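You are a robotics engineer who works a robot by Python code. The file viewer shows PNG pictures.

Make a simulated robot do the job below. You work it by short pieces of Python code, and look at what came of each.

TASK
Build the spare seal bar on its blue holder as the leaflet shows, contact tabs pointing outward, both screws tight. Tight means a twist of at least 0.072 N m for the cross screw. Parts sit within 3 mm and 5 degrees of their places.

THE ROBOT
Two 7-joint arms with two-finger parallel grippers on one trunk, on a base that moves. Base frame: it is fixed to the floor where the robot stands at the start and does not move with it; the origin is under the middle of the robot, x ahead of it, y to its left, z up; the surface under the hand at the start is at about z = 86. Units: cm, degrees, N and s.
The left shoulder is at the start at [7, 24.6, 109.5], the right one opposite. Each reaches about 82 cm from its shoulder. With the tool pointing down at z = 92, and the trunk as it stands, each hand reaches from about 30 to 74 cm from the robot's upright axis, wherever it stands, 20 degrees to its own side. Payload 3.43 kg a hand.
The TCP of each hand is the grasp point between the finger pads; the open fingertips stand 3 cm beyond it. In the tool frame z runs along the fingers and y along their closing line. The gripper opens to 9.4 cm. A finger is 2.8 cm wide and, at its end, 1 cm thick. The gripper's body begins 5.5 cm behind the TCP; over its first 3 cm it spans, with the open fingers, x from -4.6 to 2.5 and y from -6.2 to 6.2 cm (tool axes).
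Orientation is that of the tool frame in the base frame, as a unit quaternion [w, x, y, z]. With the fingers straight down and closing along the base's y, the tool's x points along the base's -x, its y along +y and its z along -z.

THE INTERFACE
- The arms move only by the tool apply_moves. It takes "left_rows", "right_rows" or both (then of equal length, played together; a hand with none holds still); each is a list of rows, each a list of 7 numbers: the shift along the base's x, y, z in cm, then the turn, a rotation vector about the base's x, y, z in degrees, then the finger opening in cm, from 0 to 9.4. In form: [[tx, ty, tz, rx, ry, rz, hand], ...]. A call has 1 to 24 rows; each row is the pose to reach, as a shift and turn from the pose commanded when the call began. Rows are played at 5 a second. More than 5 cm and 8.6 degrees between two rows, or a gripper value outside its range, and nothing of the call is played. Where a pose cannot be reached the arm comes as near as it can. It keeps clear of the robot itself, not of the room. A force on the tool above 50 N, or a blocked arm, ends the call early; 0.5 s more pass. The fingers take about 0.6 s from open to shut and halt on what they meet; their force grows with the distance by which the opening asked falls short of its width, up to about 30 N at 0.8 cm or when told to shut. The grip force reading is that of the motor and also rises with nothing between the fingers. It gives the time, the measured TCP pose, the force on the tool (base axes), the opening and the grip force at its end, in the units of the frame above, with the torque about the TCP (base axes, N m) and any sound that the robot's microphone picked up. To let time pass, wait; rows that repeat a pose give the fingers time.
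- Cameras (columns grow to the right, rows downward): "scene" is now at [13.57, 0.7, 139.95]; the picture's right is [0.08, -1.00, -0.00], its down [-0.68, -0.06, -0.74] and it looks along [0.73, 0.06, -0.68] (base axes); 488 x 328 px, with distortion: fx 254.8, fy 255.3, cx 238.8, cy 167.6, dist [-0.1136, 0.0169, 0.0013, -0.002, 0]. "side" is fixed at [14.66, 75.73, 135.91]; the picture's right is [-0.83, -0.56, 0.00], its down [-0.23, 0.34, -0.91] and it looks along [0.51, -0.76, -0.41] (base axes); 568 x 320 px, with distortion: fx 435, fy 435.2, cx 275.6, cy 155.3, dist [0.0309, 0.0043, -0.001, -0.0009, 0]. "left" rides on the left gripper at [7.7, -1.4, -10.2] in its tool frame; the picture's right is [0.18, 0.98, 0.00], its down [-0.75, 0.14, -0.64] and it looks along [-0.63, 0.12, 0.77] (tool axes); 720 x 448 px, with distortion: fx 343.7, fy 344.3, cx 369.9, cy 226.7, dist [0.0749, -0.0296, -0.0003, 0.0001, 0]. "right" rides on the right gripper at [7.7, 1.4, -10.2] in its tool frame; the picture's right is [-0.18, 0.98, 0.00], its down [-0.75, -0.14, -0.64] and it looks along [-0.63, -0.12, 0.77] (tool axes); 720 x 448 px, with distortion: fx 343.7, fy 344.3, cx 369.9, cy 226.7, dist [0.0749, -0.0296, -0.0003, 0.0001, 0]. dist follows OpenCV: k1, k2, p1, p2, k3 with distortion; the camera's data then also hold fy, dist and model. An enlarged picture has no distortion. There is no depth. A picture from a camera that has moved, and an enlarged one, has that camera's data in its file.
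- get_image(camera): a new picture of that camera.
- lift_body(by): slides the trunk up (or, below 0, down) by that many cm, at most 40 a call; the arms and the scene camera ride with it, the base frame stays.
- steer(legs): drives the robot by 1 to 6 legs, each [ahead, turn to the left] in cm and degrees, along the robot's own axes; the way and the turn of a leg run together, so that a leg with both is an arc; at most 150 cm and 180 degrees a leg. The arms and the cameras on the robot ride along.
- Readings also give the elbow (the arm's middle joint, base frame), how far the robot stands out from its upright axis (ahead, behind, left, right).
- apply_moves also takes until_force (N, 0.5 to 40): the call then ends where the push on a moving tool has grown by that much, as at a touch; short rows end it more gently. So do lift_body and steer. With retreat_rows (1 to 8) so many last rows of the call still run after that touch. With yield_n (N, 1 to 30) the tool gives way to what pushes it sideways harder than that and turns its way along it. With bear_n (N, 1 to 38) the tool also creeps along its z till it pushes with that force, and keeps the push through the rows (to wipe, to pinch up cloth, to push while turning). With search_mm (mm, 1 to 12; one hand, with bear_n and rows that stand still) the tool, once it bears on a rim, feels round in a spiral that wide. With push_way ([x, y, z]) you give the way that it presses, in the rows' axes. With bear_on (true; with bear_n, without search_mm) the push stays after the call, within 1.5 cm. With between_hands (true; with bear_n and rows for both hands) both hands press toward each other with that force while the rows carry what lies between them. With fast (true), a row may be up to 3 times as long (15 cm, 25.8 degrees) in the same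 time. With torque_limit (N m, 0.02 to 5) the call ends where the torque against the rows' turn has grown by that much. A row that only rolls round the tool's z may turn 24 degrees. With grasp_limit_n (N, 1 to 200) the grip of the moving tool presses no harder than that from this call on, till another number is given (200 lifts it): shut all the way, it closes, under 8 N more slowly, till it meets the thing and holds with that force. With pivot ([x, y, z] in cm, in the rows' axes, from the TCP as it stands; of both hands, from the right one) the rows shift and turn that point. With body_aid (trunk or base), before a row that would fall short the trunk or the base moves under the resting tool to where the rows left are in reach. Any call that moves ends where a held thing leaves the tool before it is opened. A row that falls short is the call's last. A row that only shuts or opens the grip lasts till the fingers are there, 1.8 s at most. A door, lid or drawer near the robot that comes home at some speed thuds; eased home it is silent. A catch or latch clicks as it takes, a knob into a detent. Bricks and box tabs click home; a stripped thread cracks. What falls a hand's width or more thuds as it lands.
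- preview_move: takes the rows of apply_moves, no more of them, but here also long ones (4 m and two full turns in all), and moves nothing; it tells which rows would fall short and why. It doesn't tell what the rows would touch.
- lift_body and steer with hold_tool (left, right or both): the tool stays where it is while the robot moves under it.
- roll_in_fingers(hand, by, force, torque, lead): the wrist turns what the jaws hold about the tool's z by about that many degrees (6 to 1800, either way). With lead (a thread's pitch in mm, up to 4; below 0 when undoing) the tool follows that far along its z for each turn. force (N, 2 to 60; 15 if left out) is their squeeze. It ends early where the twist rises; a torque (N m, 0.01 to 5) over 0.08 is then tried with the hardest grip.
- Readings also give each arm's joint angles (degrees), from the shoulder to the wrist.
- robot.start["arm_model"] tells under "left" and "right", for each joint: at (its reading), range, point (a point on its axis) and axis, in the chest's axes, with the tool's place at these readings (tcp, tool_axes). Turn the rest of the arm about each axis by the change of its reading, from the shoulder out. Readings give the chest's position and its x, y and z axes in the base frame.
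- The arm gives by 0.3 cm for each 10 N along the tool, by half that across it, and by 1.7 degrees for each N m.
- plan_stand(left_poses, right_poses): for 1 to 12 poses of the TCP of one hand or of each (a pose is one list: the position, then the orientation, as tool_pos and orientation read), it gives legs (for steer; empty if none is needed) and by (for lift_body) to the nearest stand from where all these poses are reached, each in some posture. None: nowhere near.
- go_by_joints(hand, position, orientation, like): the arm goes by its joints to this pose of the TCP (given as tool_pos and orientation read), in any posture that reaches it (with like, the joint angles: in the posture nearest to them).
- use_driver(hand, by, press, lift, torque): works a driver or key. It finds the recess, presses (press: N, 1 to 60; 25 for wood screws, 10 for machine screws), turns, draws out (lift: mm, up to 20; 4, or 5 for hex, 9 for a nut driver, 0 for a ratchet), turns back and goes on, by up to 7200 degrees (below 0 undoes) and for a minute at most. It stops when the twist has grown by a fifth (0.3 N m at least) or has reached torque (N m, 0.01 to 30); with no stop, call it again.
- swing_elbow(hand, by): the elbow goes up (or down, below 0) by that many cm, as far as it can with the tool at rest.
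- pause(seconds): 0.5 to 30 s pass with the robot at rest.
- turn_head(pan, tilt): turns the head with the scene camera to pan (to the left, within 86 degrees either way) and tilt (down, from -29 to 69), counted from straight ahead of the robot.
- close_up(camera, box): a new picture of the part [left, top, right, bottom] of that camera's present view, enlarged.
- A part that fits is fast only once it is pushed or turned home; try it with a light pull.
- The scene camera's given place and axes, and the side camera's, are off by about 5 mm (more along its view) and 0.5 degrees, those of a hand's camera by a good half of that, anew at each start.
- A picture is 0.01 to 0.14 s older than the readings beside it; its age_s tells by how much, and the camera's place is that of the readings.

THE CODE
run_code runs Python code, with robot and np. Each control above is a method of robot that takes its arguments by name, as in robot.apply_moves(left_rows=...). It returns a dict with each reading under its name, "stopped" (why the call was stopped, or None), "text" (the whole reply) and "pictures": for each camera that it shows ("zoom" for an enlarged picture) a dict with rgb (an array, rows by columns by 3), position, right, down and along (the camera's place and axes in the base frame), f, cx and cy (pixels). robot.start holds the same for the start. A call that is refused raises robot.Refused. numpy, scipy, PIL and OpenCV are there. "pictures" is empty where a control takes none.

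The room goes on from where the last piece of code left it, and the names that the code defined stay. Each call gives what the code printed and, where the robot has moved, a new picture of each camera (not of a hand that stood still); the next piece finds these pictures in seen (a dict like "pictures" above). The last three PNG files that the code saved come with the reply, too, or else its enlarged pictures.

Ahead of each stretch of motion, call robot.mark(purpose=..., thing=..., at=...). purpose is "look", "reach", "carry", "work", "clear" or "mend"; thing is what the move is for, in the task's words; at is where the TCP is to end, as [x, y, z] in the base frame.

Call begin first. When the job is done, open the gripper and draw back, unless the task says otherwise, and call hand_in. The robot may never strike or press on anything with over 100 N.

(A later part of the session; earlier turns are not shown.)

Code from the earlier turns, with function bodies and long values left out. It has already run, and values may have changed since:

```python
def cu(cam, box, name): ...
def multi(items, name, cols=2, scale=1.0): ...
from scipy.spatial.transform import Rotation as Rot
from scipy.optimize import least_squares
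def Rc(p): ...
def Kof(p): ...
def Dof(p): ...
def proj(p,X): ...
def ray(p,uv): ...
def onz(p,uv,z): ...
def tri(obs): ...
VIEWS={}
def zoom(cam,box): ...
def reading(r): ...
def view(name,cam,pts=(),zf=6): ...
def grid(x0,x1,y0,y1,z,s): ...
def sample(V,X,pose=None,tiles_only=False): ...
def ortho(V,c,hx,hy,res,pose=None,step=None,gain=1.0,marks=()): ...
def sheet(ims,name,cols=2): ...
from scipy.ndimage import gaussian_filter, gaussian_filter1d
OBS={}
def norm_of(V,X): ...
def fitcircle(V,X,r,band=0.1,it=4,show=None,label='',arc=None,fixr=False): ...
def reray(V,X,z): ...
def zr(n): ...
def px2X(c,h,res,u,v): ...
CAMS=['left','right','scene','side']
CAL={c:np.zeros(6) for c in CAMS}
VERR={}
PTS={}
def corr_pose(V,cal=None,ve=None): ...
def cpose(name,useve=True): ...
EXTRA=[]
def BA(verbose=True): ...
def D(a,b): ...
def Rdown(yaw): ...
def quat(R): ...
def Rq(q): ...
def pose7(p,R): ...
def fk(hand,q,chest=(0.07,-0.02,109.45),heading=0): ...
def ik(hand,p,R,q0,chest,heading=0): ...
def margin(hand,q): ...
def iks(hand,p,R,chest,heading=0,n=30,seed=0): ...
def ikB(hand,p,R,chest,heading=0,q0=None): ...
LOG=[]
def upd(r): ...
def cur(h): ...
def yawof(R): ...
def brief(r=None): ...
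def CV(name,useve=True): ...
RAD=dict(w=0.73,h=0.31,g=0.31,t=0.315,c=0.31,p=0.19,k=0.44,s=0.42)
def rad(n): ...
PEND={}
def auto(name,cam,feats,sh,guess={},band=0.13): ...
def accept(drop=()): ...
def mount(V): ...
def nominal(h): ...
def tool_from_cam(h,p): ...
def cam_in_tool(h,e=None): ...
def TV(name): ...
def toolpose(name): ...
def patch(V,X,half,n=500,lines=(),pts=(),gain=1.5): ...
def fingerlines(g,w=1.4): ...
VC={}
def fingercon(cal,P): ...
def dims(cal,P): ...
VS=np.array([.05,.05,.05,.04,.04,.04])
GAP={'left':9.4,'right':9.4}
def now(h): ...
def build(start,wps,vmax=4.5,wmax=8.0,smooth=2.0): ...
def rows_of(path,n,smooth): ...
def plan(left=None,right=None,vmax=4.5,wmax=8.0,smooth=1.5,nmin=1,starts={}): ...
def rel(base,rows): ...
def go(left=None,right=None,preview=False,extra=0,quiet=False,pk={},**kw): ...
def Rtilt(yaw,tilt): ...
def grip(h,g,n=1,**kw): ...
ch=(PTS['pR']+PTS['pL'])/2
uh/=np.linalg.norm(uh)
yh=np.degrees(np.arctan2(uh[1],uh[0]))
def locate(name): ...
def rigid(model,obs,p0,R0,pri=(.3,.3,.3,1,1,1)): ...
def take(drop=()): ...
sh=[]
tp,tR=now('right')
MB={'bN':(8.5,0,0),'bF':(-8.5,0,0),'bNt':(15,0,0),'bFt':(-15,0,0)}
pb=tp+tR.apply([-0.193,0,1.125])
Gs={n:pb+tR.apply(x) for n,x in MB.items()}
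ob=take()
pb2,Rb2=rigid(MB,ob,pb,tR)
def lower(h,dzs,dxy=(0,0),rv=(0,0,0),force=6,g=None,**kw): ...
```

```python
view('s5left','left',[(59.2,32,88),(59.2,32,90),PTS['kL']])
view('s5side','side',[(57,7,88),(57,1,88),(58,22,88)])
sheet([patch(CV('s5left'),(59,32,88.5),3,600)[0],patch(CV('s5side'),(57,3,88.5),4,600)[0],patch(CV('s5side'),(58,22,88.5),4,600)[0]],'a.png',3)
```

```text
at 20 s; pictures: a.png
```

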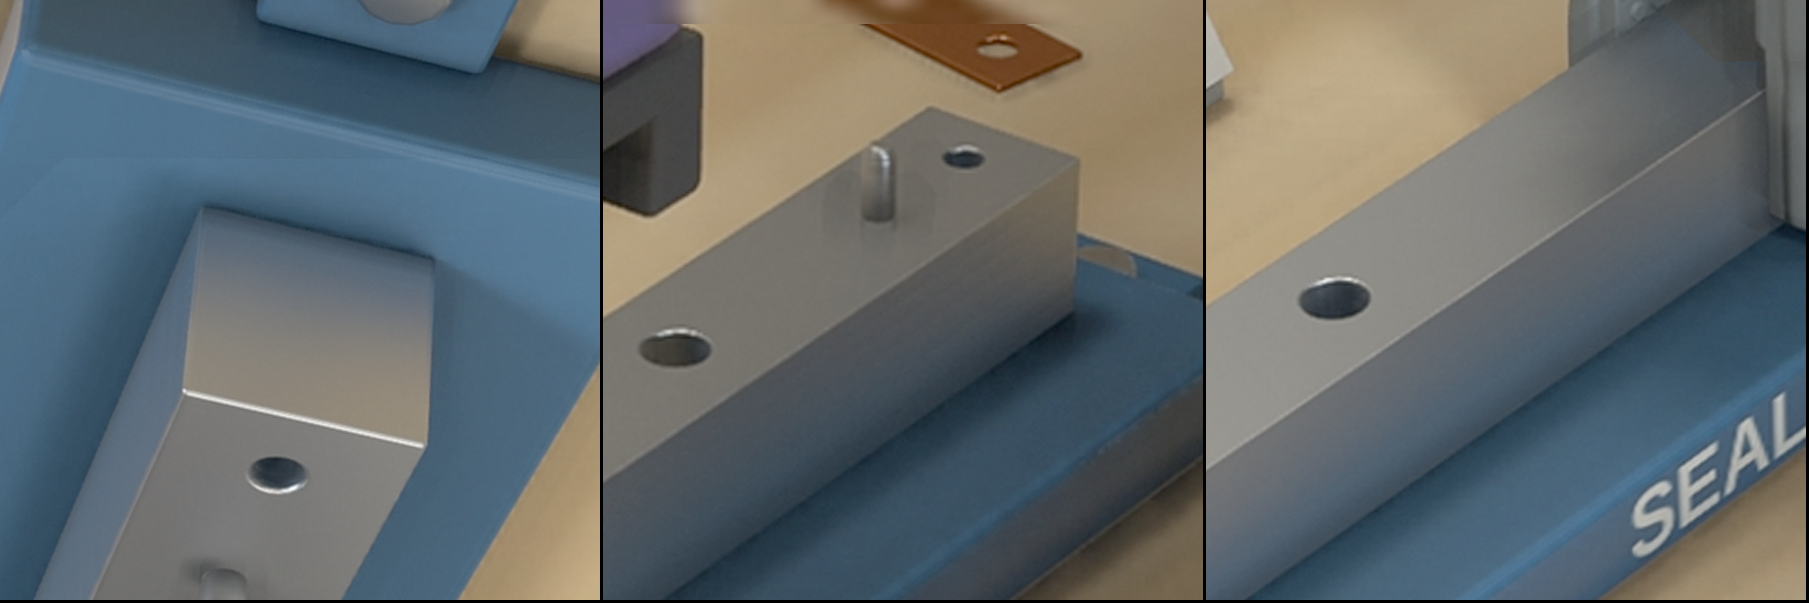

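```python
cg=(PTS['gNi']+PTS['gFi'])/2; ug=PTS['gFi']-PTS['gNi']; yg=np.degrees(np.arctan2(ug[1],ug[0])); print(cg,yg)
def profile(V,c,u,half,length=1.0,n=400):
    u=np.array([u[0],u[1],0.]); u/=np.linalg.norm(u); w=np.array([-u[1],u[0],0])
    s=np.linspace(-half,half,n); t=np.linspace(-length/2,length/2,30)
    im=np.sqrt(sample(V,np.array(c)+s[None,:,None]*w+t[:,None,None]*u).astype(float).mean(0)+4)
    g=np.linalg.norm(np.gradient(gaussian_filter1d(im,1.5,axis=0),axis=0),axis=1)
    from scipy.signal import find_peaks
    pk,_=find_peaks(g,height=g.max()*0.2); return [(round(float(s[k]),3),round(float(g[k]),2)) for k in pk]
print('green',profile(CV('s2scene'),(PTS['gNi']+PTS['gNo'])/2,ug,1.8),profile(CV('s0right'),(PTS['gNi']+PTS['gNo'])/2,ug,1.8))
print('heater',profile(CV('s2scene'),PTS['hNi']+ug/26*2.2,ug,1.2),profile(CV('s2left'),PTS['hFi']-ug/26*2.2,ug,1.2))
robot.mark(purpose='clear',thing='grey bar',at=[58.2,16,97])
r=grip('right',3.4)
tp,tR=now('right')
zg=cg[2]-0.22-0.3+3
Rw=[(tp+[0,0,5.5],tR,3.4,3.0),((cg[0],cg[1],97),Rdown(yg),3.2),((cg[0],cg[1],zg+1.5),Rdown(yg),3.2,3.0),((cg[0],cg[1],zg),Rdown(yg),3.2,1.2)]
robot.mark(purpose='reach',thing='green strip',at=[float(cg[0]),float(cg[1]),float(zg)])
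r=go(right=Rw)
```

```text
[ 84.392 -21.006  87.955] -12.011585907560553
green [(-1.159, 0.18), (-1.087, 0.68), (1.096, 0.37)] [(-1.132, 0.27), (-1.078, 0.68), (1.096, 0.38)]
heater [(-0.352, 0.15), (-0.274, 0.41), (0.256, 0.08)] [(-0.244, 0.3), (0.208, 0.08), (0.238, 0.22), (0.31, 0.28), (0.346, 0.07), (0.466, 0.09), (0.574, 0.08)]
t 21.0 stopped None
  left [56.01, 47.17, 104.29] yaw -88.23 z [ 0.015 -0.422 -0.906] gap 9.4 grip 0.1 F [0.4, 0.0, 0.1] T [0.0, 0.02, 0.0] q [136.5, 105.6, 72.5, 106.6, -0.7, -153.9, -8.2]
  right [58.18, 15.97, 91.05] yaw 86.11 z [-0.003  0.    -1.   ] gap 3.38 grip 0.3 F [-0.3, -0.3, -0.2] T [0.01, -0.02, 0.02] q [117.5, -12.8, 69.2, 86.2, -36.2, -79.9, 24.1]
   ["right joints allow a turn about the tool's z of: [50.0, -240.0]"]
t 25.4 stopped None
  left [56.0, 47.16, 104.31] yaw -88.23 z [ 0.015 -0.422 -0.906] gap 9.4 grip 0.1 F [0.4, 0.4, 0.0] T [-0.05, -0.03, -0.02] q [136.4, 105.5, 72.7, 106.5, -0.5, -154.0, -8.1]
  right [84.42, -20.96, 90.34] yaw -11.59 z [-0.    -0.002 -1.   ] gap 3.28 grip 0.0 F [-0.2, 0.7, 0.1] T [0.04, 0.02, 0.02] q [118.5, 19.4, 36.6, 67.5, -22.7, -79.2, 59.4]
   ["right joints allow a turn about the tool's z of: [140.0, -250.0]"]
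   right 19 rows; at [ 84.337 -20.804  90.419] yaw -11.66 miss [-0.055  0.202 -0.016] [-0.131 -0.015  0.349]
at 25 s; pictures: scene, right, side
```

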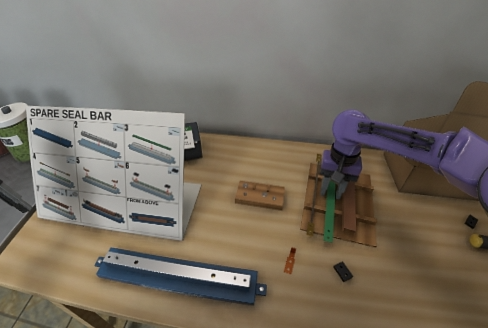

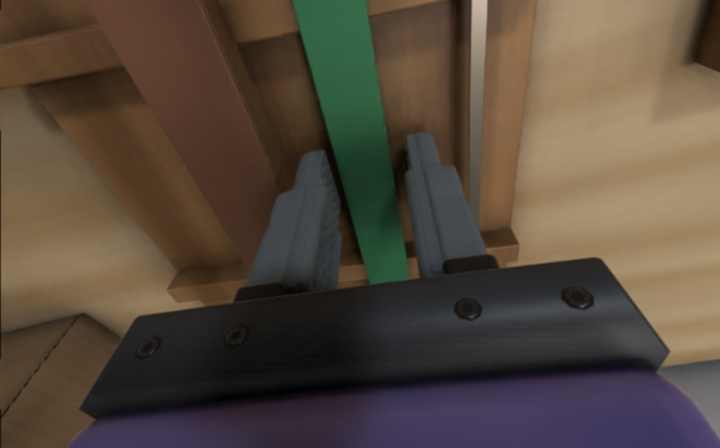

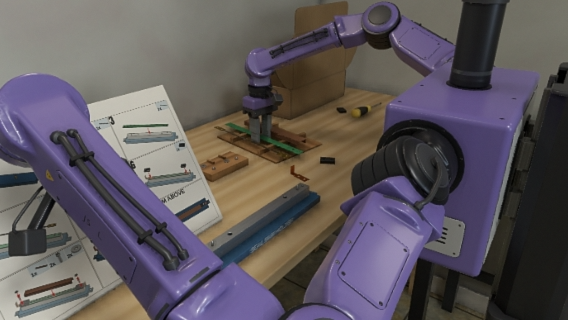

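```python
RAD.update(B=0.45,T=0.28,Q=0.13)
zb=89.83
Gs={'BR':ch-8.5*uh,'BL':ch+8.5*uh,'TR':ch-15*uh,'TL':ch+15*uh}
for k in Gs: Gs[k][2]=zb
sh=[]
auto('s6scene','scene',['t1i','t1o','c1a','c1b','kR','kL','hNo','gNo','w1','w2']+list(Gs),sh,Gs)
auto('s6left','left',['kL']+list(Gs),sh,Gs)
auto('s6side','side',['BR','TR','t1i','w1'],sh,Gs)
sheet(sh,'a.png',9)
ims=[]
for n in('s6scene','s6left','s6side'):
    for s in(-1,1):
        X=ch+13*s*uh; X[2]=zb+1.15; view(n,n[2:],[X]); im,vc=patch(CV(n),X-[0,0,.3],1.0,400,pts=[X,X-[0,0,1.15]]); ims.append(im); VC[n,s]=vc
sheet(ims,'b.png',4)
tp,tR=now('right')
view('s6right','right',[tp+tR.apply([x,y,2.5]) for x in(4,0,-4) for y in (-1.1,1.1)]+[tp+tR.apply([4,4.5,2.5])])
for x in(4.5,2.5,-3.5):
    print(x,profile(TV('s6right'),(x,0,2.47),(1,0),1.5,0.6,600))
print(profile(TV('s6right'),(4,4.5,2.5),(1,0),1.0,0.6,600))
```

```text
s6scene t1i [62.116 -8.299 85.926] d [ 0.002 -0.026] r 0.300 e 0.006
s6scene t1o [64.052 -8.813 85.916] d [ 0.001 -0.021] r 0.299 e 0.005
s6scene c1a [ 63.028 -20.167  86.699] d [ 0.003 -0.015] r 0.297 e 0.009
s6scene c1b [ 61.252 -21.076  86.687] d [ 0.013 -0.015] r 0.297 e 0.009
s6scene kR [56.943 -2.413 86.593] d [-0.022 -0.01 ] r 0.441 e 0.011
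s6scene kL [59.313 34.931 86.589] d [ 0.022 -0.019] r 0.440 e 0.010
s6scene hNo [ 70.946 -13.597  87.917] d [0.013 0.002] r 0.320 e 0.008
s6scene gNo [ 69.717 -17.906  87.939] d [ 0.011 -0.019] r 0.309 e 0.003
s6scene w1 [85.141  3.13  87.921] d [-0.014 -0.005] r 0.757 e 0.013
s6scene w2 [82.167 -2.402 87.92 ] d [-0.006 -0.002] r 0.757 e 0.007
s6scene BR [57.562  7.752 89.83 ] d [-0.021 -0.025] r 0.473 e 0.007
s6scene BL [58.646 24.704 89.83 ] d [-0.004 -0.04 ] r 0.457 e 0.004
s6scene TR [57.15   1.266 89.83 ] d [-0.025 -0.024] r 0.289 e 0.006
s6scene TL [59.062 31.193 89.83 ] d [ 0.004 -0.038] r 0.272 e 0.009
s6left kL [59.315 34.579 86.589] d [ 0.023 -0.372] r 0.423 e 0.008
s6left BR [57.717  7.213 89.83 ] d [ 0.134 -0.564] r 0.458 e 0.016
s6left BL [58.696 24.296 89.83 ] d [ 0.047 -0.447] r 0.458 e 0.008
s6left TR [56.967  0.898 89.83 ] d [-0.208 -0.392] r 0.266 e 0.010
s6left TL [59.114 30.876 89.83 ] d [ 0.057 -0.354] r 0.273 e 0.006
s6side BR [57.556  7.778 89.83 ] d [-0.027  0.001] r 0.443 e 0.008
s6side TR [57.141  1.29  89.83 ] d [-0.034  0.001] r 0.262 e 0.009
s6side t1i [62.1   -8.243 85.926] d [-0.014  0.029] r 0.292 e 0.013
s6side w1 [85.152  3.127 87.921] d [-0.003 -0.008] r 0.750 e 0.012
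4.5 [(-1.305, 0.32), (-1.28, 0.41), (-1.25, 1.27), (0.969, 0.51)]
2.5 [(-1.37, 0.09), (-1.26, 0.45), (0.959, 0.18)]
-3.5 [(-1.295, 1.18), (0.924, 0.39), (1.42, 0.53)]
[(-0.432, 0.78), (-0.386, 1.55), (0.072, 1.17), (0.088, 0.35)]
at 25 s; pictures: a.png, b.png
```

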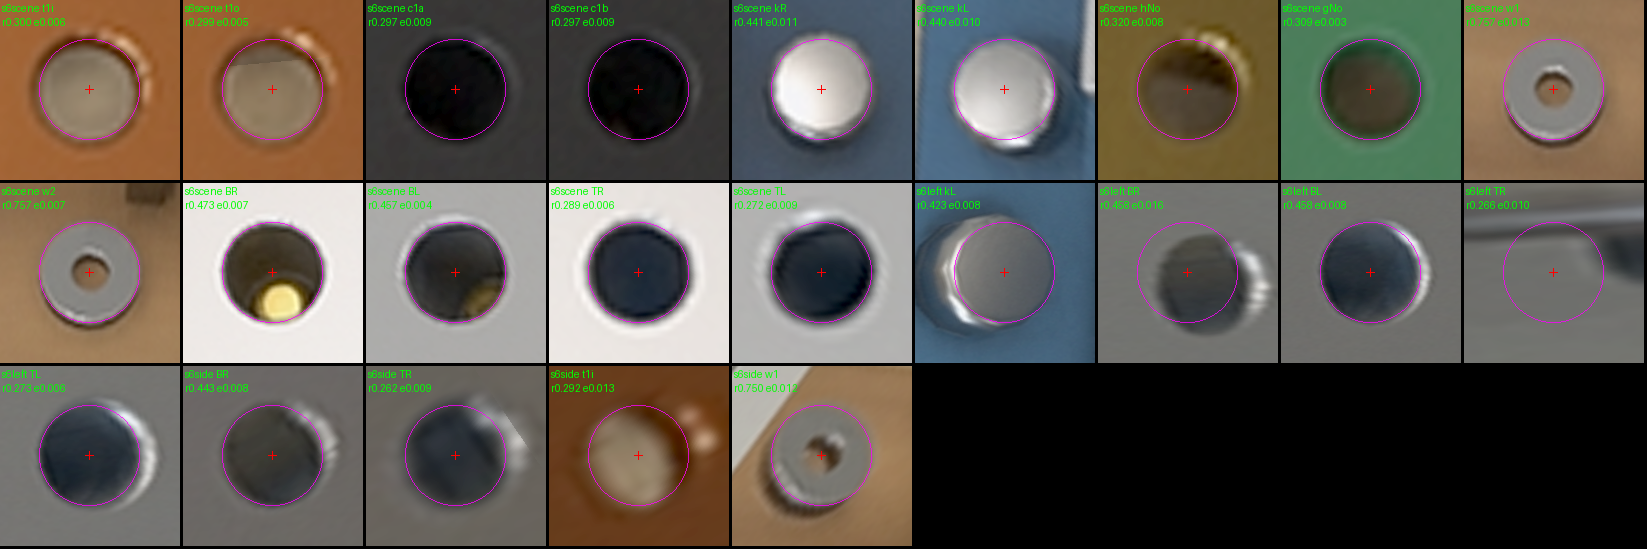

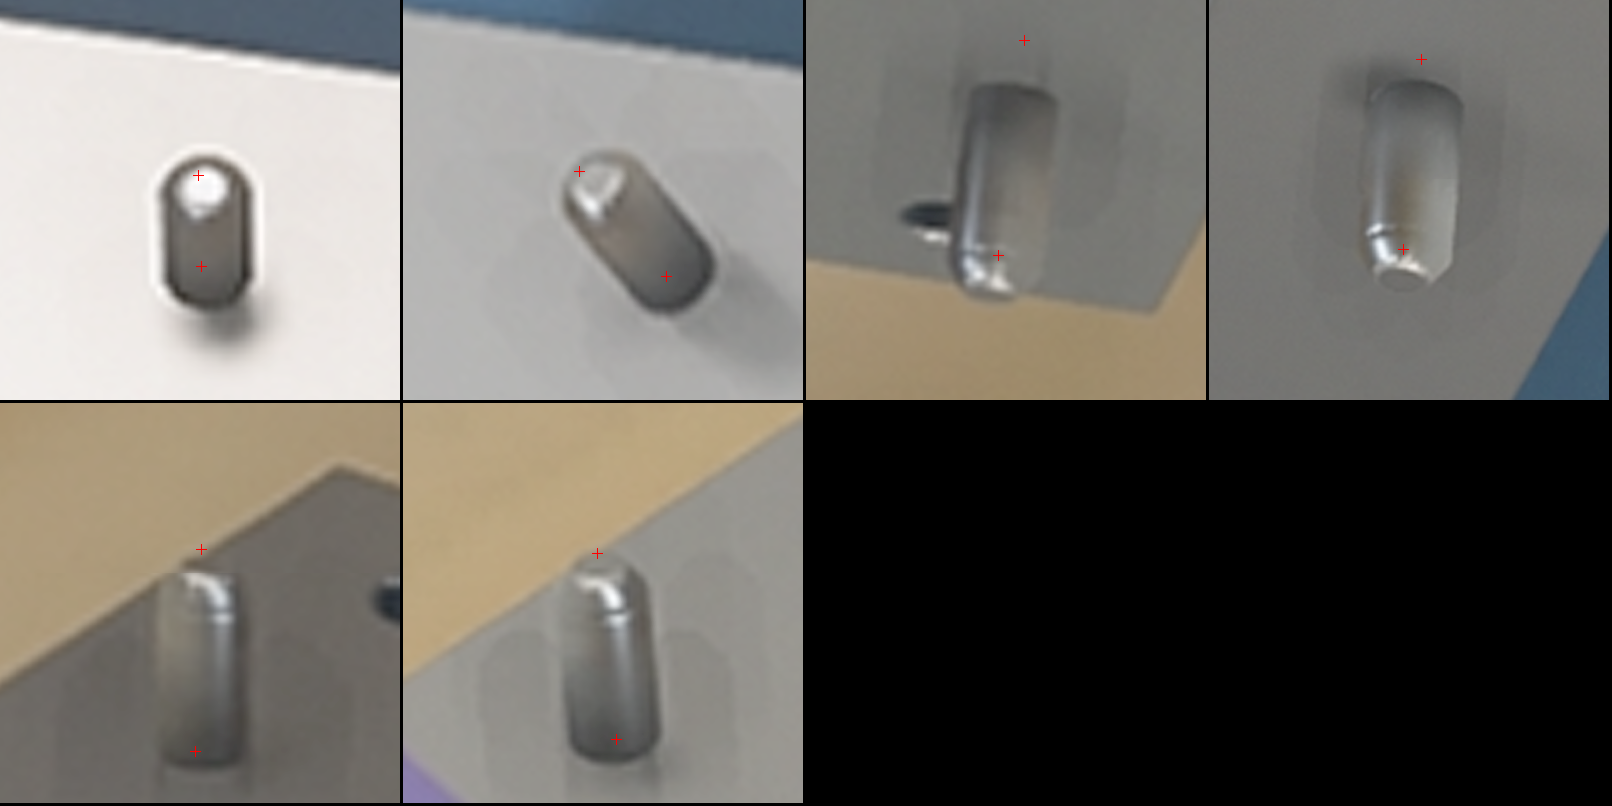

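```python
accept(drop=[('s6left','TR'),('s6left','BR')])
VS=np.array([.07,.07,.07,.1,.1,.1])
def dims2(cal,P):
    d=lambda a,b:np.linalg.norm(P[a]-P[b])
    return np.array([(d('BR','BL')-17)/.03,(d('TR','TL')-30)/.03,(P['TR'][2]-P['TL'][2])/.01,(P['BR'][2]-P['TL'][2])/.01,(P['BL'][2]-P['TL'][2])/.01])
EXTRA[:]=[fingercon,dims,dims2]
BA(verbose=False)
for c in CAMS: print(c,CAL[c])
for n in ['pR','pL','BR','BL','TR','TL','t1i','gNi','w1']: print(n,PTS[n])
for k,v in VERR.items(): print(k,v)
cB=(PTS['TR']+PTS['TL']+PTS['BR']+PTS['BL'])/4; uB=PTS['TL']-PTS['TR']; uB[2]=0; uB/=np.linalg.norm(uB); yB=np.degrees(np.arctan2(uB[1],uB[0])); print(cB,yB)
r=grip('right',0,grasp_limit_n=15)
tp,tR=now('right'); cg=(PTS['gNi']+PTS['gFi'])/2
off=tR.inv().apply(cg-tp); print(off); off[1]=0; off[2]=2.4
RB=Rdown(yB); tgt=cB-RB.apply(off); tgt[2]=cB[2]+1.05+0.2+0.45+2.4; print(tgt)
```

```text
left [ 0.409 -0.148  0.193  0.097  0.361 -0.133]
right [-0.051 -0.023  0.043  0.155  0.019  0.125]
scene [ 0.129 -0.56  -0.79  -0.271 -0.195 -0.269]
side [ 0.32  -0.134 -0.01  -0.075  0.024 -0.102]
pR [57.568  7.767 89.144]
pL [58.634 24.715 89.136]
BR [57.557  7.749 89.892]
BL [58.651 24.712 89.891]
TR [57.142  1.267 89.892]
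TL [59.073 31.208 89.891]
t1i [62.094 -8.278 86.016]
gNi [ 71.633 -18.296  88.058]
w1 [85.105  3.123 88.028]
s0left [ 0.029  0.038  0.062  0.024 -0.062  0.   ]
s0right [ 0.014 -0.043 -0.069 -0.067  0.022 -0.026]
s0scene [ 0.003 -0.015 -0.011 -0.008 -0.007 -0.019]
s0side [-0.004 -0.01   0.007  0.003  0.004  0.001]
s1right [-0.053 -0.014  0.002  0.014  0.007  0.003]
s2left [-0.007  0.027  0.012  0.017 -0.012  0.002]
s2right [ 0.005  0.034  0.01   0.046 -0.017  0.025]
s2scene [ 0.003  0.005  0.01   0.003  0.006 -0.009]
s3left [ 0.02  -0.1    0.054 -0.071 -0.024  0.041]
s3right [-0.013 -0.018 -0.008 -0.008  0.011 -0.012]
s3scene [0.008 0.007 0.007 0.002 0.001 0.007]
s4scene [-0.007  0.002 -0.002 -0.016  0.01   0.044]
s4left [-0.003  0.029 -0.03   0.05   0.008  0.002]
s6left [ 0.009  0.055 -0.047  0.087 -0.005  0.006]
s6scene [-0.003 -0.002  0.008  0.015  0.    -0.01 ]
s6side [-0.001  0.005 -0.005 -0.002  0.001 -0.001]
[58.106 16.234 89.891] 86.31122966816474
t 26.4 stopped None
  left [56.0, 47.15, 104.31] yaw -88.23 z [ 0.015 -0.422 -0.906] gap 9.4 grip 0.1 F [-0.1, -0.1, -0.3] T [-0.02, 0.0, 0.01] q [136.4, 105.5, 72.7, 106.5, -0.5, -154.0, -8.1]
  right [84.46, -20.95, 90.34] yaw -11.59 z [-0.    -0.004 -1.   ] gap 2.12 grip 14.1 F [-0.4, -0.8, 0.7] T [-0.02, 0.0, -0.02] q [118.4, 19.4, 36.6, 67.3, -22.7, -79.3, 59.4]
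   ["right joints allow a turn about the tool's z of: [140.0, -250.0]"]
[-0.027 -0.198  2.361]
[58.104 16.208 93.991]
at 26 s; pictures: scene, right, side
```

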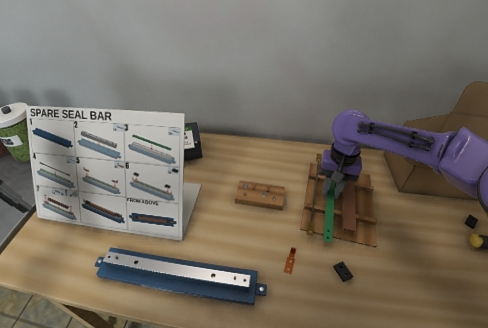

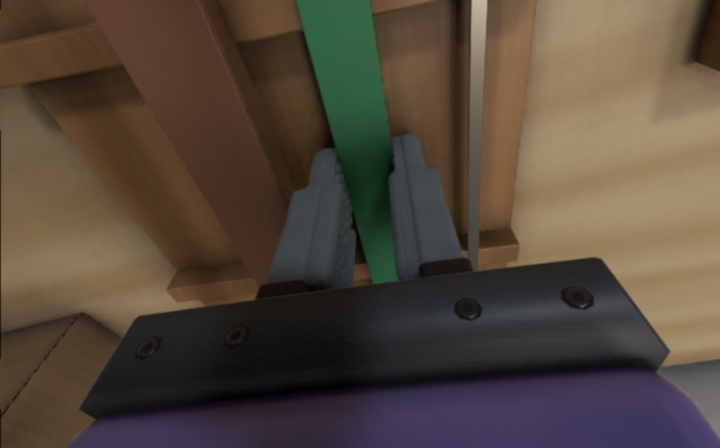

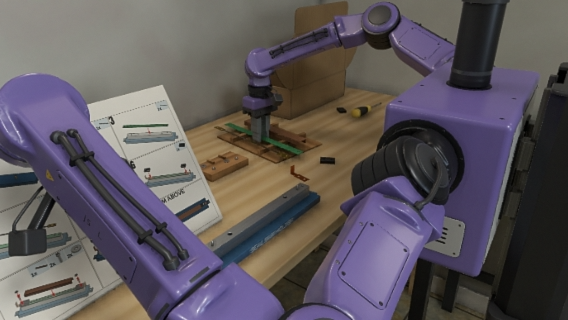

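```python
def carry_long(tgt,R,lift=4.5):
    tp,tR=now('right')
    Rw=[(tp+[0,0,lift],tR,0,3.0),((63,-5,98.5),Rdown(76),0),((tgt[0],tgt[1],97.3),R,0,4.0),(tgt,R,0,1.8)]
    return go(right=Rw)
robot.mark(purpose='carry',thing='green strip',at=[float(tgt[0]),float(tgt[1]),93.0])
r=carry_long(tgt+[0,0.08,0],Rdown(yB+0.25))
MG={'gNi':(13,0,0),'gFi':(-13,0,0),'gNo':(15,0,0),'gFo':(-15,0,0)}
def measure_long(tag,M,off,fixed,sides=('gNi','gNo')):
    sh=[]
    auto(tag+'scene','scene',fixed,sh); accept(); locate(tag+'scene')
    auto(tag+'left','left',['kL'],sh,{'kL':PTS['kL']+[0,-0.2,0]}); accept(); locate(tag+'left')
    tp,tR=now('right'); pb=tp+tR.apply(off)
    Gs={n:pb+tR.apply(x) for n,x in M.items()}
    auto(tag+'scene','scene',list(M),sh,Gs)
    auto(tag+'left','left',[n for n in M if M[n][0]<0],sh,Gs)
    auto(tag+'side','side',[n for n in M if M[n][0]>0],sh,Gs)
    sheet(sh,'a.png',8); return pb,tR
pb,tR=measure_long('s7',MG,off,['t1i','t1o','c1a','c1b','kR','kL','hNo'])
```

```text
t 31.3 stopped None
  left [56.01, 47.17, 104.3] yaw -88.23 z [ 0.015 -0.422 -0.906] gap 9.4 grip 0.1 F [0.2, 1.0, 0.3] T [0.0, 0.0, -0.01] q [136.7, 105.8, 72.2, 106.7, -1.1, -153.7, -8.5]
  right [58.05, 15.88, 94.12] yaw 86.68 z [-0.    -0.006 -1.   ] gap 2.12 grip 13.8 F [0.1, -0.4, -0.4] T [0.01, -0.02, -0.01] q [121.9, -12.5, 70.2, 85.7, -30.9, -82.2, 22.8]
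   ["right joints allow a turn about the tool's z of: [40.0, -240.0]"]
   right 22 rows; at [58.128 15.902 94.121] yaw 86.51 miss [ 0.024 -0.385  0.129] [-0.152 -0.019 -0.052]
s7scene t1i [62.099 -8.287 86.016] d [ 0.005 -0.009] r 0.304 e 0.008
s7scene t1o [64.039 -8.807 86.011] d [ 0.011 -0.009] r 0.307 e 0.008
s7scene c1a [ 62.992 -20.158  86.793] d [-0.005 -0.01 ] r 0.294 e 0.008
s7scene c1b [ 61.224 -21.062  86.782] d [ 0.008 -0.006] r 0.296 e 0.008
s7scene kR [56.92  -2.413 86.688] d [-0.028 -0.002] r 0.440 e 0.015
s7scene kL [59.274 34.913 86.687] d [-0.002  0.001] r 0.439 e 0.007
s7scene hNo [ 70.911 -13.598  88.014] d [0.007 0.001] r 0.312 e 0.007
locate s7scene [ 0.013 -0.001 -0.006  0.006  0.007 -0.004] res 0.027005251764108933
s7left kL [59.273 34.728 86.687] d [-0.003  0.017] r 0.421 e 0.007
locate s7left [ 0.012  0.052 -0.05   0.087 -0.002  0.019] res 0.004947178929531302
s7scene gNi [57.163  2.939 91.755] d [-0.176 -0.007] r 0.292 e 0.007
s7scene gFi [58.734 28.903 91.686] d [-0.188  0.005] r 0.269 e 0.011
s7scene gNo [57.041  0.943 91.76 ] d [-0.176 -0.007] r 0.293 e 0.005
s7scene gFo [58.849 30.894 91.681] d [-0.195  0.   ] r 0.274 e 0.009
s7left gFi [58.771 28.82  91.686] d [-0.151 -0.078] r 0.307 e 0.006
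s7left gFo [58.895 30.834 91.681] d [-0.148 -0.061] r 0.301 e 0.005
s7side gNi [57.265  2.778 91.755] d [-0.074 -0.168] r 0.307 e 0.007
s7side gNo [57.144  0.761 91.76 ] d [-0.073 -0.189] r 0.299 e 0.008
at 31 s; pictures: scene, right, side, a.png
```

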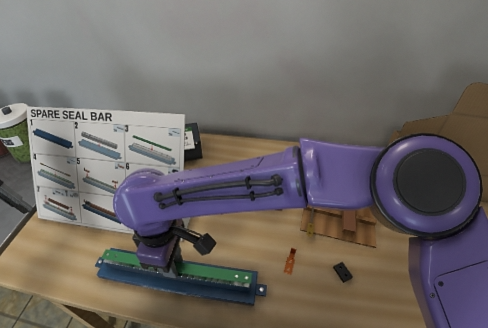

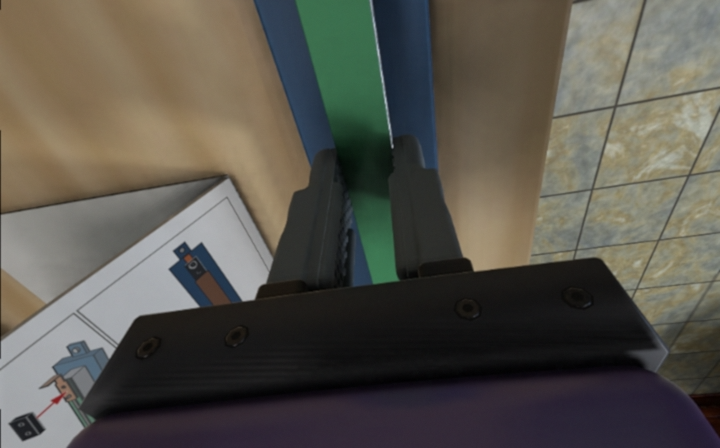

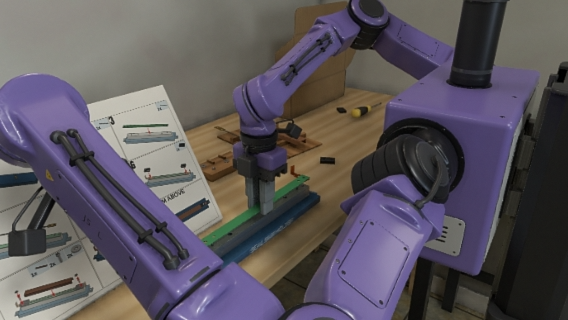

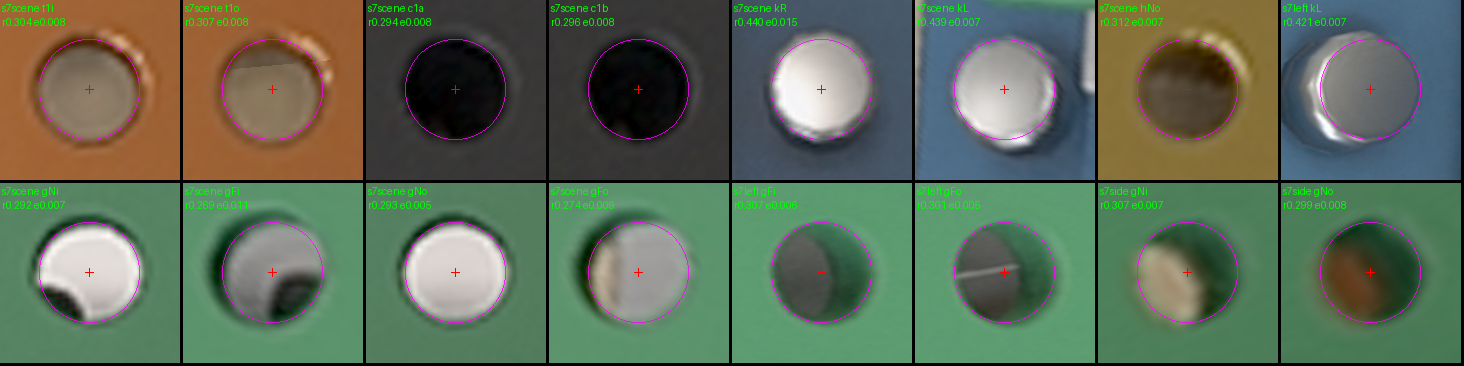

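```python
ob=take()
def long_err(M,ob,pb,tR):
    p2,R2=rigid(M,ob,pb,tR,pri=(.3,.3,.3,0.5,0.5,0.5))
    e={}
    for s,nm in((1,'right pin'),(-1,'left pin')):
        X=p2+R2.apply([13*s,0,0]); e[s]=X-(cB-13*s*uB); print(nm,'hole - pin foot',e[s])
    print('yaw',yawof(R2),'bar',yB)
    return (e[1]+e[-1])/2,yawof(R2)-yB,p2,R2
em,ey,p2,R2=long_err(MG,ob,pb,tR); print(em,ey)
```

```text
rigid d [-0.19  -0.006  0.065 -0.143  0.009 -0.036] +- [0.009 0.01  0.012 0.057 0.499 0.04 ] res [-0.004 -0.021  0.003 -0.02  -0.001 -0.021  0.003 -0.026 -0.019 -0.013 -0.022 -0.011  0.024  0.009  0.018  0.011]
right pin hole - pin foot [-0.129 -0.32   1.96 ]
left pin hole - pin foot [-0.202 -0.315  1.827]
yaw 86.47353803296994 bar 86.31122966816474
[-0.165 -0.318  1.894] 0.16230836480519883
at 31 s; pictures: none, as the robot has not moved
```

```python
def nudge(h,d,rv=(0,0,0),n=2,g=None,**kw):
    g=GAP[h] if g is None else g
    rows=[[*map(float,np.array(d)*(k+1)/n),*map(float,np.array(rv)*(k+1)/n),float(g)] for k in range(n)]
    r=upd(robot.apply_moves(**{h+'_rows':rows},**kw)); GAP[h]=g; brief()
    p,R=now(h); print('   cam-based',p,'yaw %.2f'%yawof(R),R.as_matrix()[:,2]); return r
offg=tR.inv().apply(p2-now('right')[0]); print(offg)
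r=nudge('right',(0.165,0.318,-0.4),(0.25,0,-0.16),n=1)
pb,tR=measure_long('s8',MG,offg,['t1i','c1a','kR','kL'])
ob=take(); em,ey,p2,R2=long_err(MG,ob,pb,tR); print(em,ey)
```

```text
[-0.009  0.189  2.335]
t 32.1 stopped None
  left [56.0, 47.17, 104.3] yaw -88.23 z [ 0.015 -0.422 -0.906] gap 9.4 grip 0.0 F [0.1, 0.2, 0.9] T [-0.01, -0.03, 0.0] q [136.7, 105.8, 72.2, 106.7, -1.1, -153.7, -8.5]
  right [58.24, 16.39, 93.55] yaw 86.76 z [-0.001  0.004 -1.   ] gap 2.12 grip 13.5 F [0.5, 0.3, 0.3] T [0.01, 0.0, -0.03] q [121.2, -13.0, 69.9, 84.9, -31.5, -81.4, 22.4]
   ["right joints allow a turn about the tool's z of: [40.0, -240.0]"]
   cam-based [58.295 16.271 93.723] yaw 86.37 [-0.001  0.005 -1.   ]
s8scene t1i [62.096 -8.297 86.016] d [ 0.002 -0.019] r 0.305 e 0.008
s8scene c1a [ 62.973 -20.158  86.793] d [-0.023 -0.01 ] r 0.298 e 0.008
s8scene kR [56.914 -2.424 86.688] d [-0.035 -0.012] r 0.438 e 0.010
s8scene kL [59.276 34.886 86.687] d [ 0.    -0.026] r 0.443 e 0.014
locate s8scene [ 0.007  0.001  0.01   0.006 -0.002  0.022] res 0.020912360751959184
s8left kL [59.28  34.728 86.687] d [0.004 0.016] r 0.420 e 0.007
locate s8left [ 0.008  0.051 -0.05   0.087  0.001  0.015] res 0.005021007085941306
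s8scene gNi [57.293  3.295 91.33 ] d [ 0.012 -0.034] r 0.291 e 0.008
s8scene gFi [58.895 29.233 91.447] d [-0.034 -0.043] r 0.305 e 0.006
s8scene gNo [57.169  1.301 91.321] d [ 0.014 -0.032] r 0.288 e 0.006
s8scene gFo [58.988 31.189 91.456] d [-0.067 -0.083] r 0.274 e 0.006
s8left gFi [58.948 29.362 91.447] d [0.019 0.085] r 0.299 e 0.007
s8left gFo [59.071 31.357 91.456] d [0.015 0.084] r 0.298 e 0.007
s8side gNi [57.318  3.38  91.33 ] d [0.036 0.051] r 0.295 e 0.010
s8side gNo [57.197  1.385 91.321] d [0.042 0.052] r 0.304 e 0.009
rigid d [ 0.032 -0.018 -0.06  -0.052  0.003  0.094] +- [0.01  0.01  0.012 0.058 0.499 0.041] res [-0.01  -0.022  0.019 -0.009 -0.01  -0.024 -0.001 -0.04  -0.023 -0.01  -0.024 -0.009  0.02   0.011  0.023  0.01 ]
right pin hole - pin foot [0.066 0.049 1.39 ]
left pin hole - pin foot [-0.002  0.053  1.483]
yaw 86.4616830159096 bar 86.31122966816474
[0.032 0.051 1.436] 0.15045334774485752
at 32 s; pictures: scene, right, side, a.png
```

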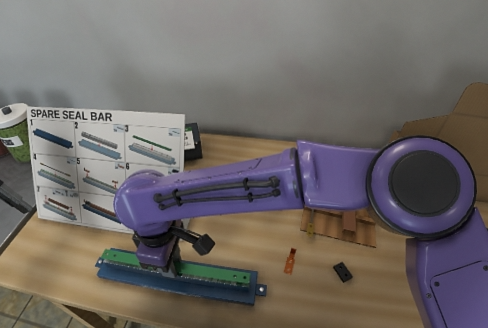

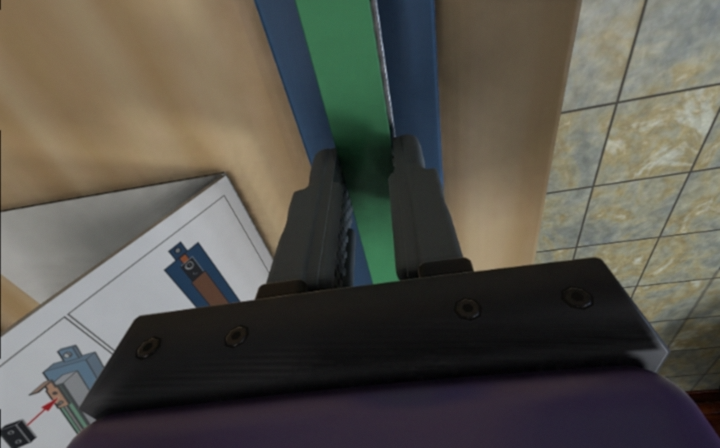

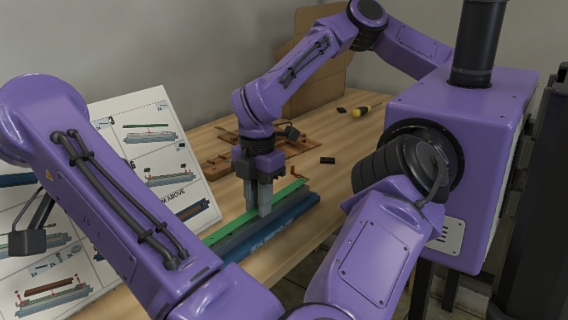

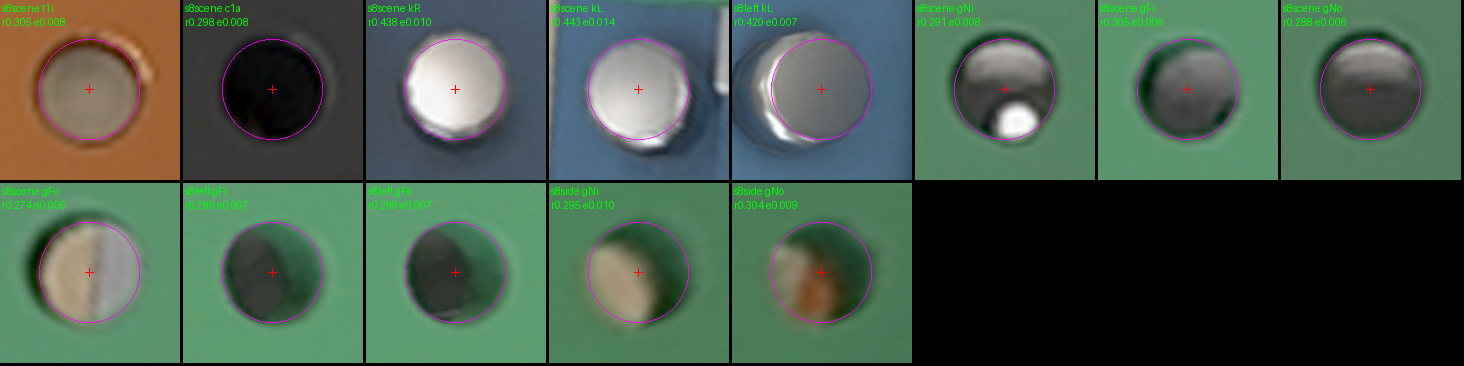

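```python
r=lower('right',[0.2,0.4,0.6,0.72],dxy=(-0.04,-0.04),rv=(0,0,-0.1),force=3.5)
def look_ends(tag,z=0.6,half=2.2):
    XR=cB-14*uB+[0,0,z]; XL=cB+14*uB+[0,0,z]
    view(tag+'left','left',[XL,XL-1.5*uB,XL+1.5*uB]); view(tag+'side','side',[XR]); view(tag+'scene','scene',[XR,XL])
    sheet([patch(CV(tag+'left'),XL,half,450)[0],patch(CV(tag+'side'),XR,half,450)[0],patch(CV(tag+'scene'),XL,half,450)[0],patch(CV(tag+'scene'),XR,half,450)[0]],'a.png',4)
look_ends('s9')
```

```text
t 33.3 stopped None
  left [56.0, 47.16, 104.31] yaw -88.23 z [ 0.015 -0.422 -0.906] gap 9.4 grip 0.0 F [0.0, -0.3, -0.8] T [0.02, 0.02, 0.02] q [136.7, 105.8, 72.2, 106.7, -1.1, -153.7, -8.5]
  right [58.32, 16.14, 93.02] yaw 86.60 z [-0.001  0.004 -1.   ] gap 2.12 grip 14.3 F [0.1, -0.9, 0.2] T [0.01, 0.03, -0.03] q [120.8, -13.2, 69.3, 85.2, -32.1, -80.5, 22.3]
   ["right joints allow a turn about the tool's z of: [40.0, -240.0]"]
   cam-based [58.206 16.224 93.219] yaw 86.40 [-0.001  0.007 -1.   ]
at 33 s; pictures: scene, right, side, a.png
```

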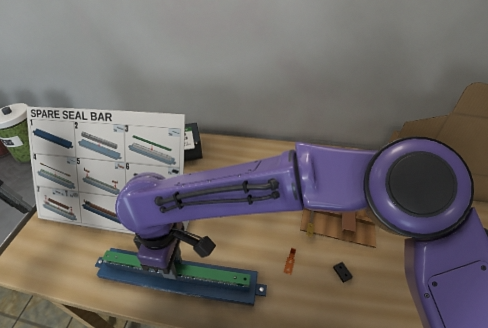

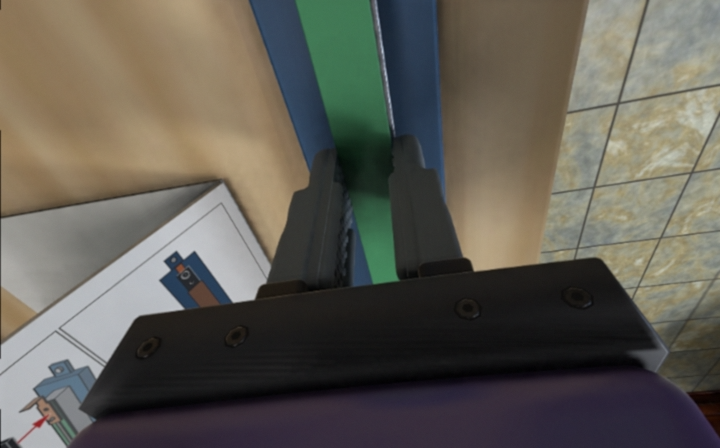

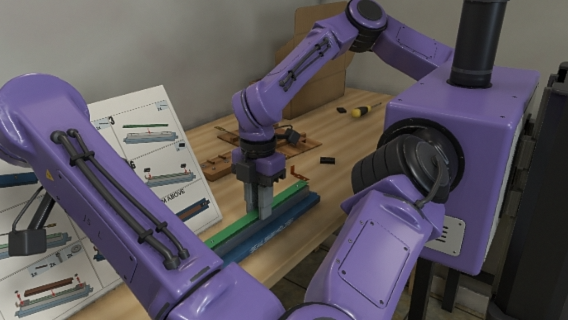

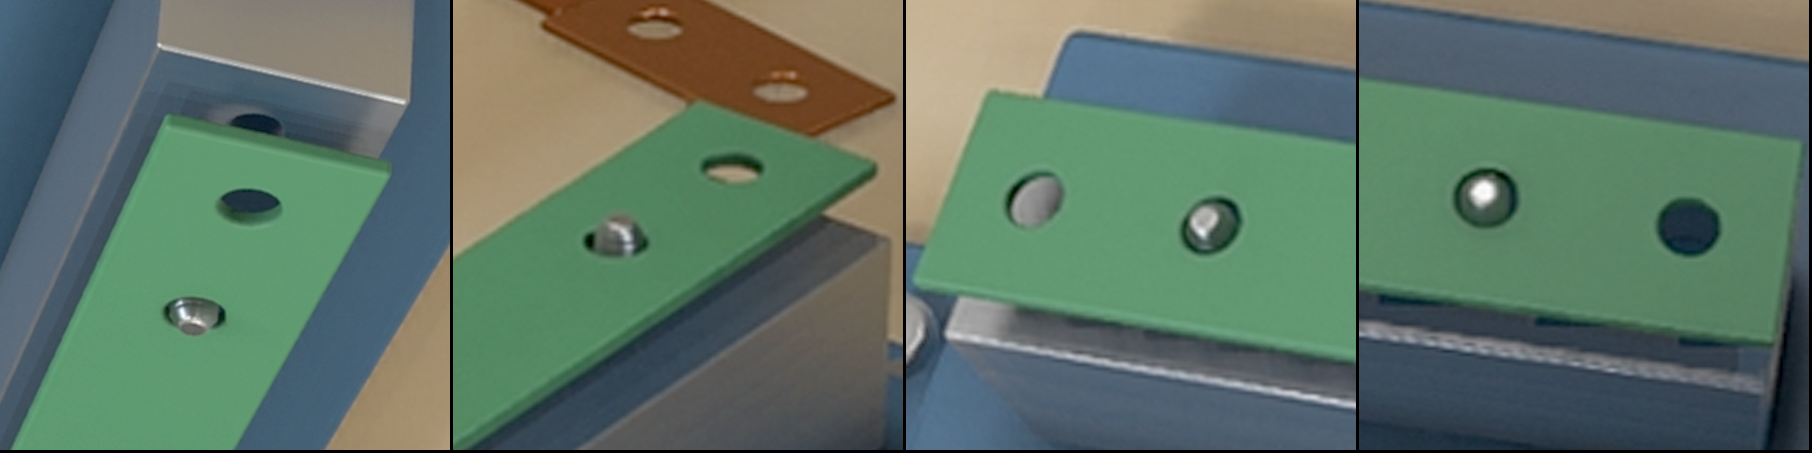

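```python
r=lower('right',[0.12,0.25],force=3.5)
robot.mark(purpose='clear',thing='green strip',at=[58.2,16.2,97])
r=grip('right',3.0)
look_ends('s10',0.3)
```

```text
t 34.5 stopped stopped in row 2 (right hand): the force on the tool changed by as much as was asked; the commanded pose now lies on the row's line, as far along as the tool got
  left [55.99, 47.16, 104.31] yaw -88.23 z [ 0.015 -0.422 -0.906] gap 9.4 grip 0.2 F [-0.7, -0.2, 0.1] T [0.02, 0.05, 0.03] q [136.7, 105.8, 72.2, 106.7, -1.0, -153.7, -8.5]
  right [58.29, 16.18, 93.0] yaw 86.76 z [ 0.     0.006 -1.   ] gap 2.12 grip 13.8 F [-0.2, -0.1, 1.1] T [-0.02, -0.03, 0.01] q [120.9, -13.3, 69.2, 85.1, -32.0, -80.4, 22.1]
   ["right joints allow a turn about the tool's z of: [40.0, -240.0]", "stopped in row 2 (right hand): the force on the tool changed by as much as was asked; the commanded pose now lies on the row's line, as far along as the tool got"]
   cam-based [58.172 16.255 93.199] yaw 86.48 [-0.001  0.007 -1.   ]
t 35.2 stopped None
  left [55.99, 47.16, 104.31] yaw -88.23 z [ 0.015 -0.422 -0.906] gap 9.4 grip 0.0 F [-0.4, -0.4, 0.7] T [-0.01, 0.02, -0.05] q [136.7, 105.8, 72.2, 106.7, -1.0, -153.7, -8.5]
  right [58.21, 16.38, 92.96] yaw 86.76 z [ 0.     0.006 -1.   ] gap 3.0 grip 0.0 F [-0.2, 0.4, -0.2] T [-0.02, -0.02, 0.01] q [120.8, -13.3, 69.2, 85.0, -32.0, -80.4, 22.1]
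   ["right joints allow a turn about the tool's z of: [40.0, -240.0]"]
at 35 s; pictures: scene, right, side, a.png
```

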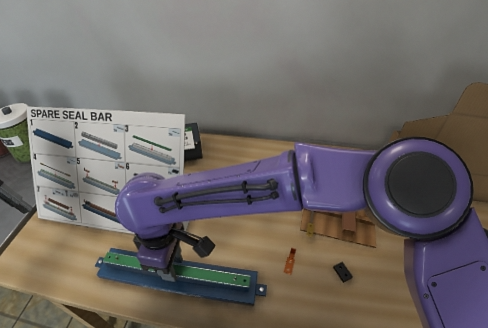

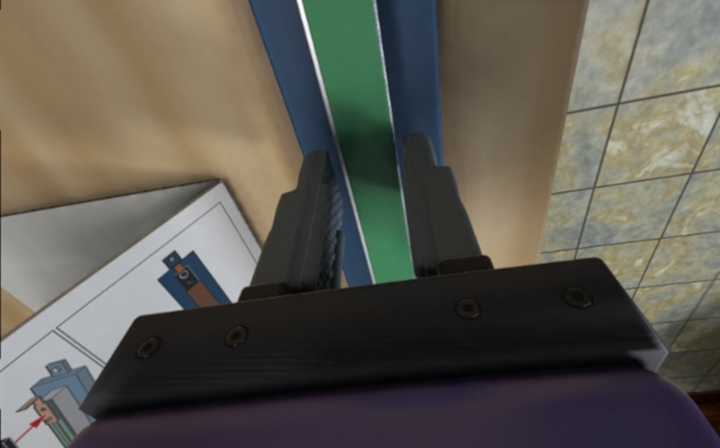

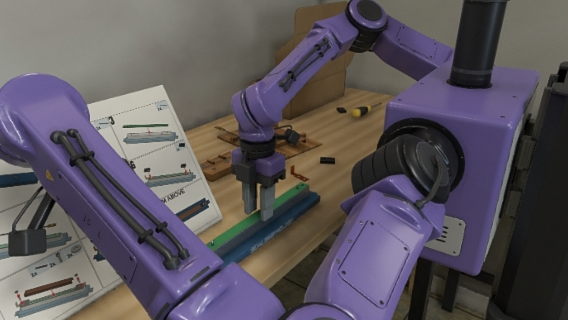

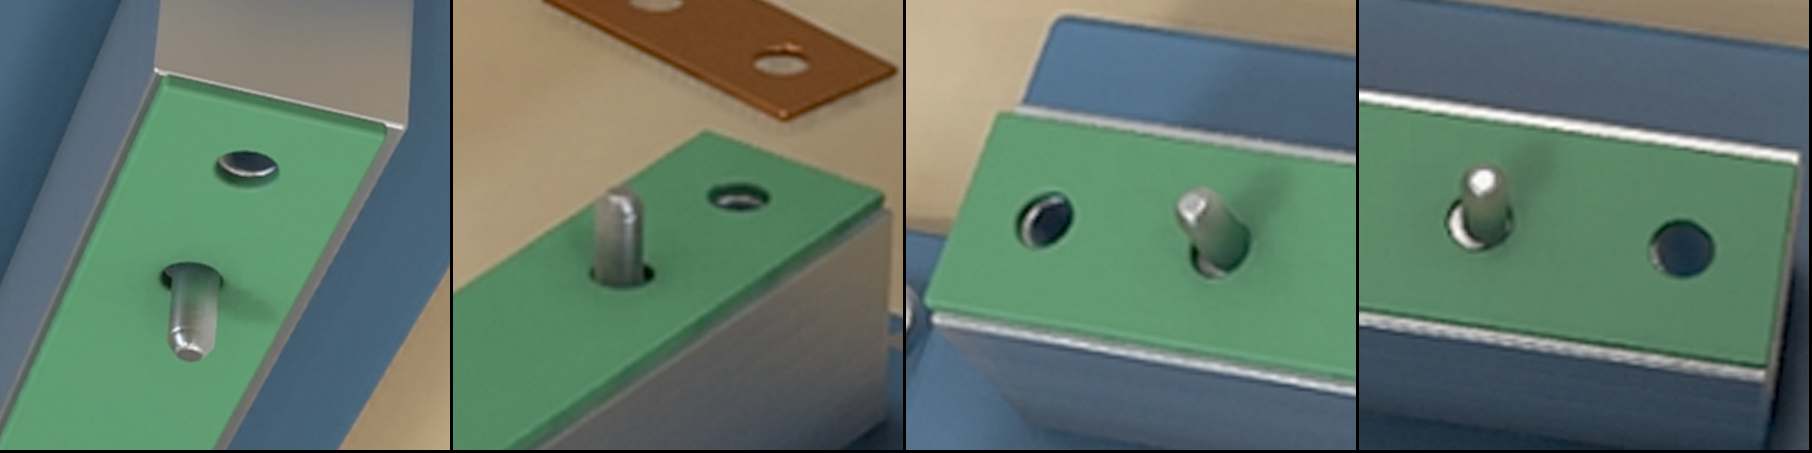

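```python
tp,tR=now('right')
view('s10right','right',[tp+tR.apply([x,y,3]) for x in(5,3,1.4,-1.4,-4) for y in (-1.5,1.5)]+[tp+tR.apply([5,y,5.5]) for y in(-3,3)])
T=TV('s10right')
for x in(5,4,3,-3.5): print(x,profile(T,(x,0,3.0),(1,0),1.6,0.6,640))
ims=[]
for s in(-1,1):
    im,vc=patch(T,(0,s*1.5,2.8),1.8,700,lines=fingerlines(3.14)); ims.append(im); VC['r3',s]=vc
sheet(ims,'a.png')
for l in LOG[-8:]: print(l['right_tool_pos'],l['right_contact_force'])
```

```text
5 [(-1.219, 1.0), (-1.184, 1.75), (-1.049, 2.7), (1.189, 1.13), (1.214, 1.71), (1.249, 2.37), (1.274, 1.2)]
4 [(-1.224, 1.25), (-1.184, 1.34), (-1.049, 2.23), (1.164, 0.45), (1.209, 1.84), (1.244, 2.19), (1.274, 1.16)]
3 [(-1.224, 1.55), (-1.184, 0.67), (-1.054, 1.62), (1.159, 0.44), (1.209, 1.94), (1.244, 2.03), (1.269, 1.15)]
-3.5 [(-1.239, 1.28), (-1.194, 0.96), (-1.064, 1.84), (1.144, 0.74), (1.194, 0.46), (1.219, 2.14)]
[58.18, 15.97, 91.05] [-0.3, -0.3, -0.2]
[84.42, -20.96, 90.34] [-0.2, 0.7, 0.1]
[84.46, -20.95, 90.34] [-0.4, -0.8, 0.7]
[58.05, 15.88, 94.12] [0.1, -0.4, -0.4]
[58.24, 16.39, 93.55] [0.5, 0.3, 0.3]
[58.32, 16.14, 93.02] [0.1, -0.9, 0.2]
[58.29, 16.18, 93.0] [-0.2, -0.1, 1.1]
[58.21, 16.38, 92.96] [-0.2, 0.4, -0.2]
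at 35 s; pictures: a.png
```

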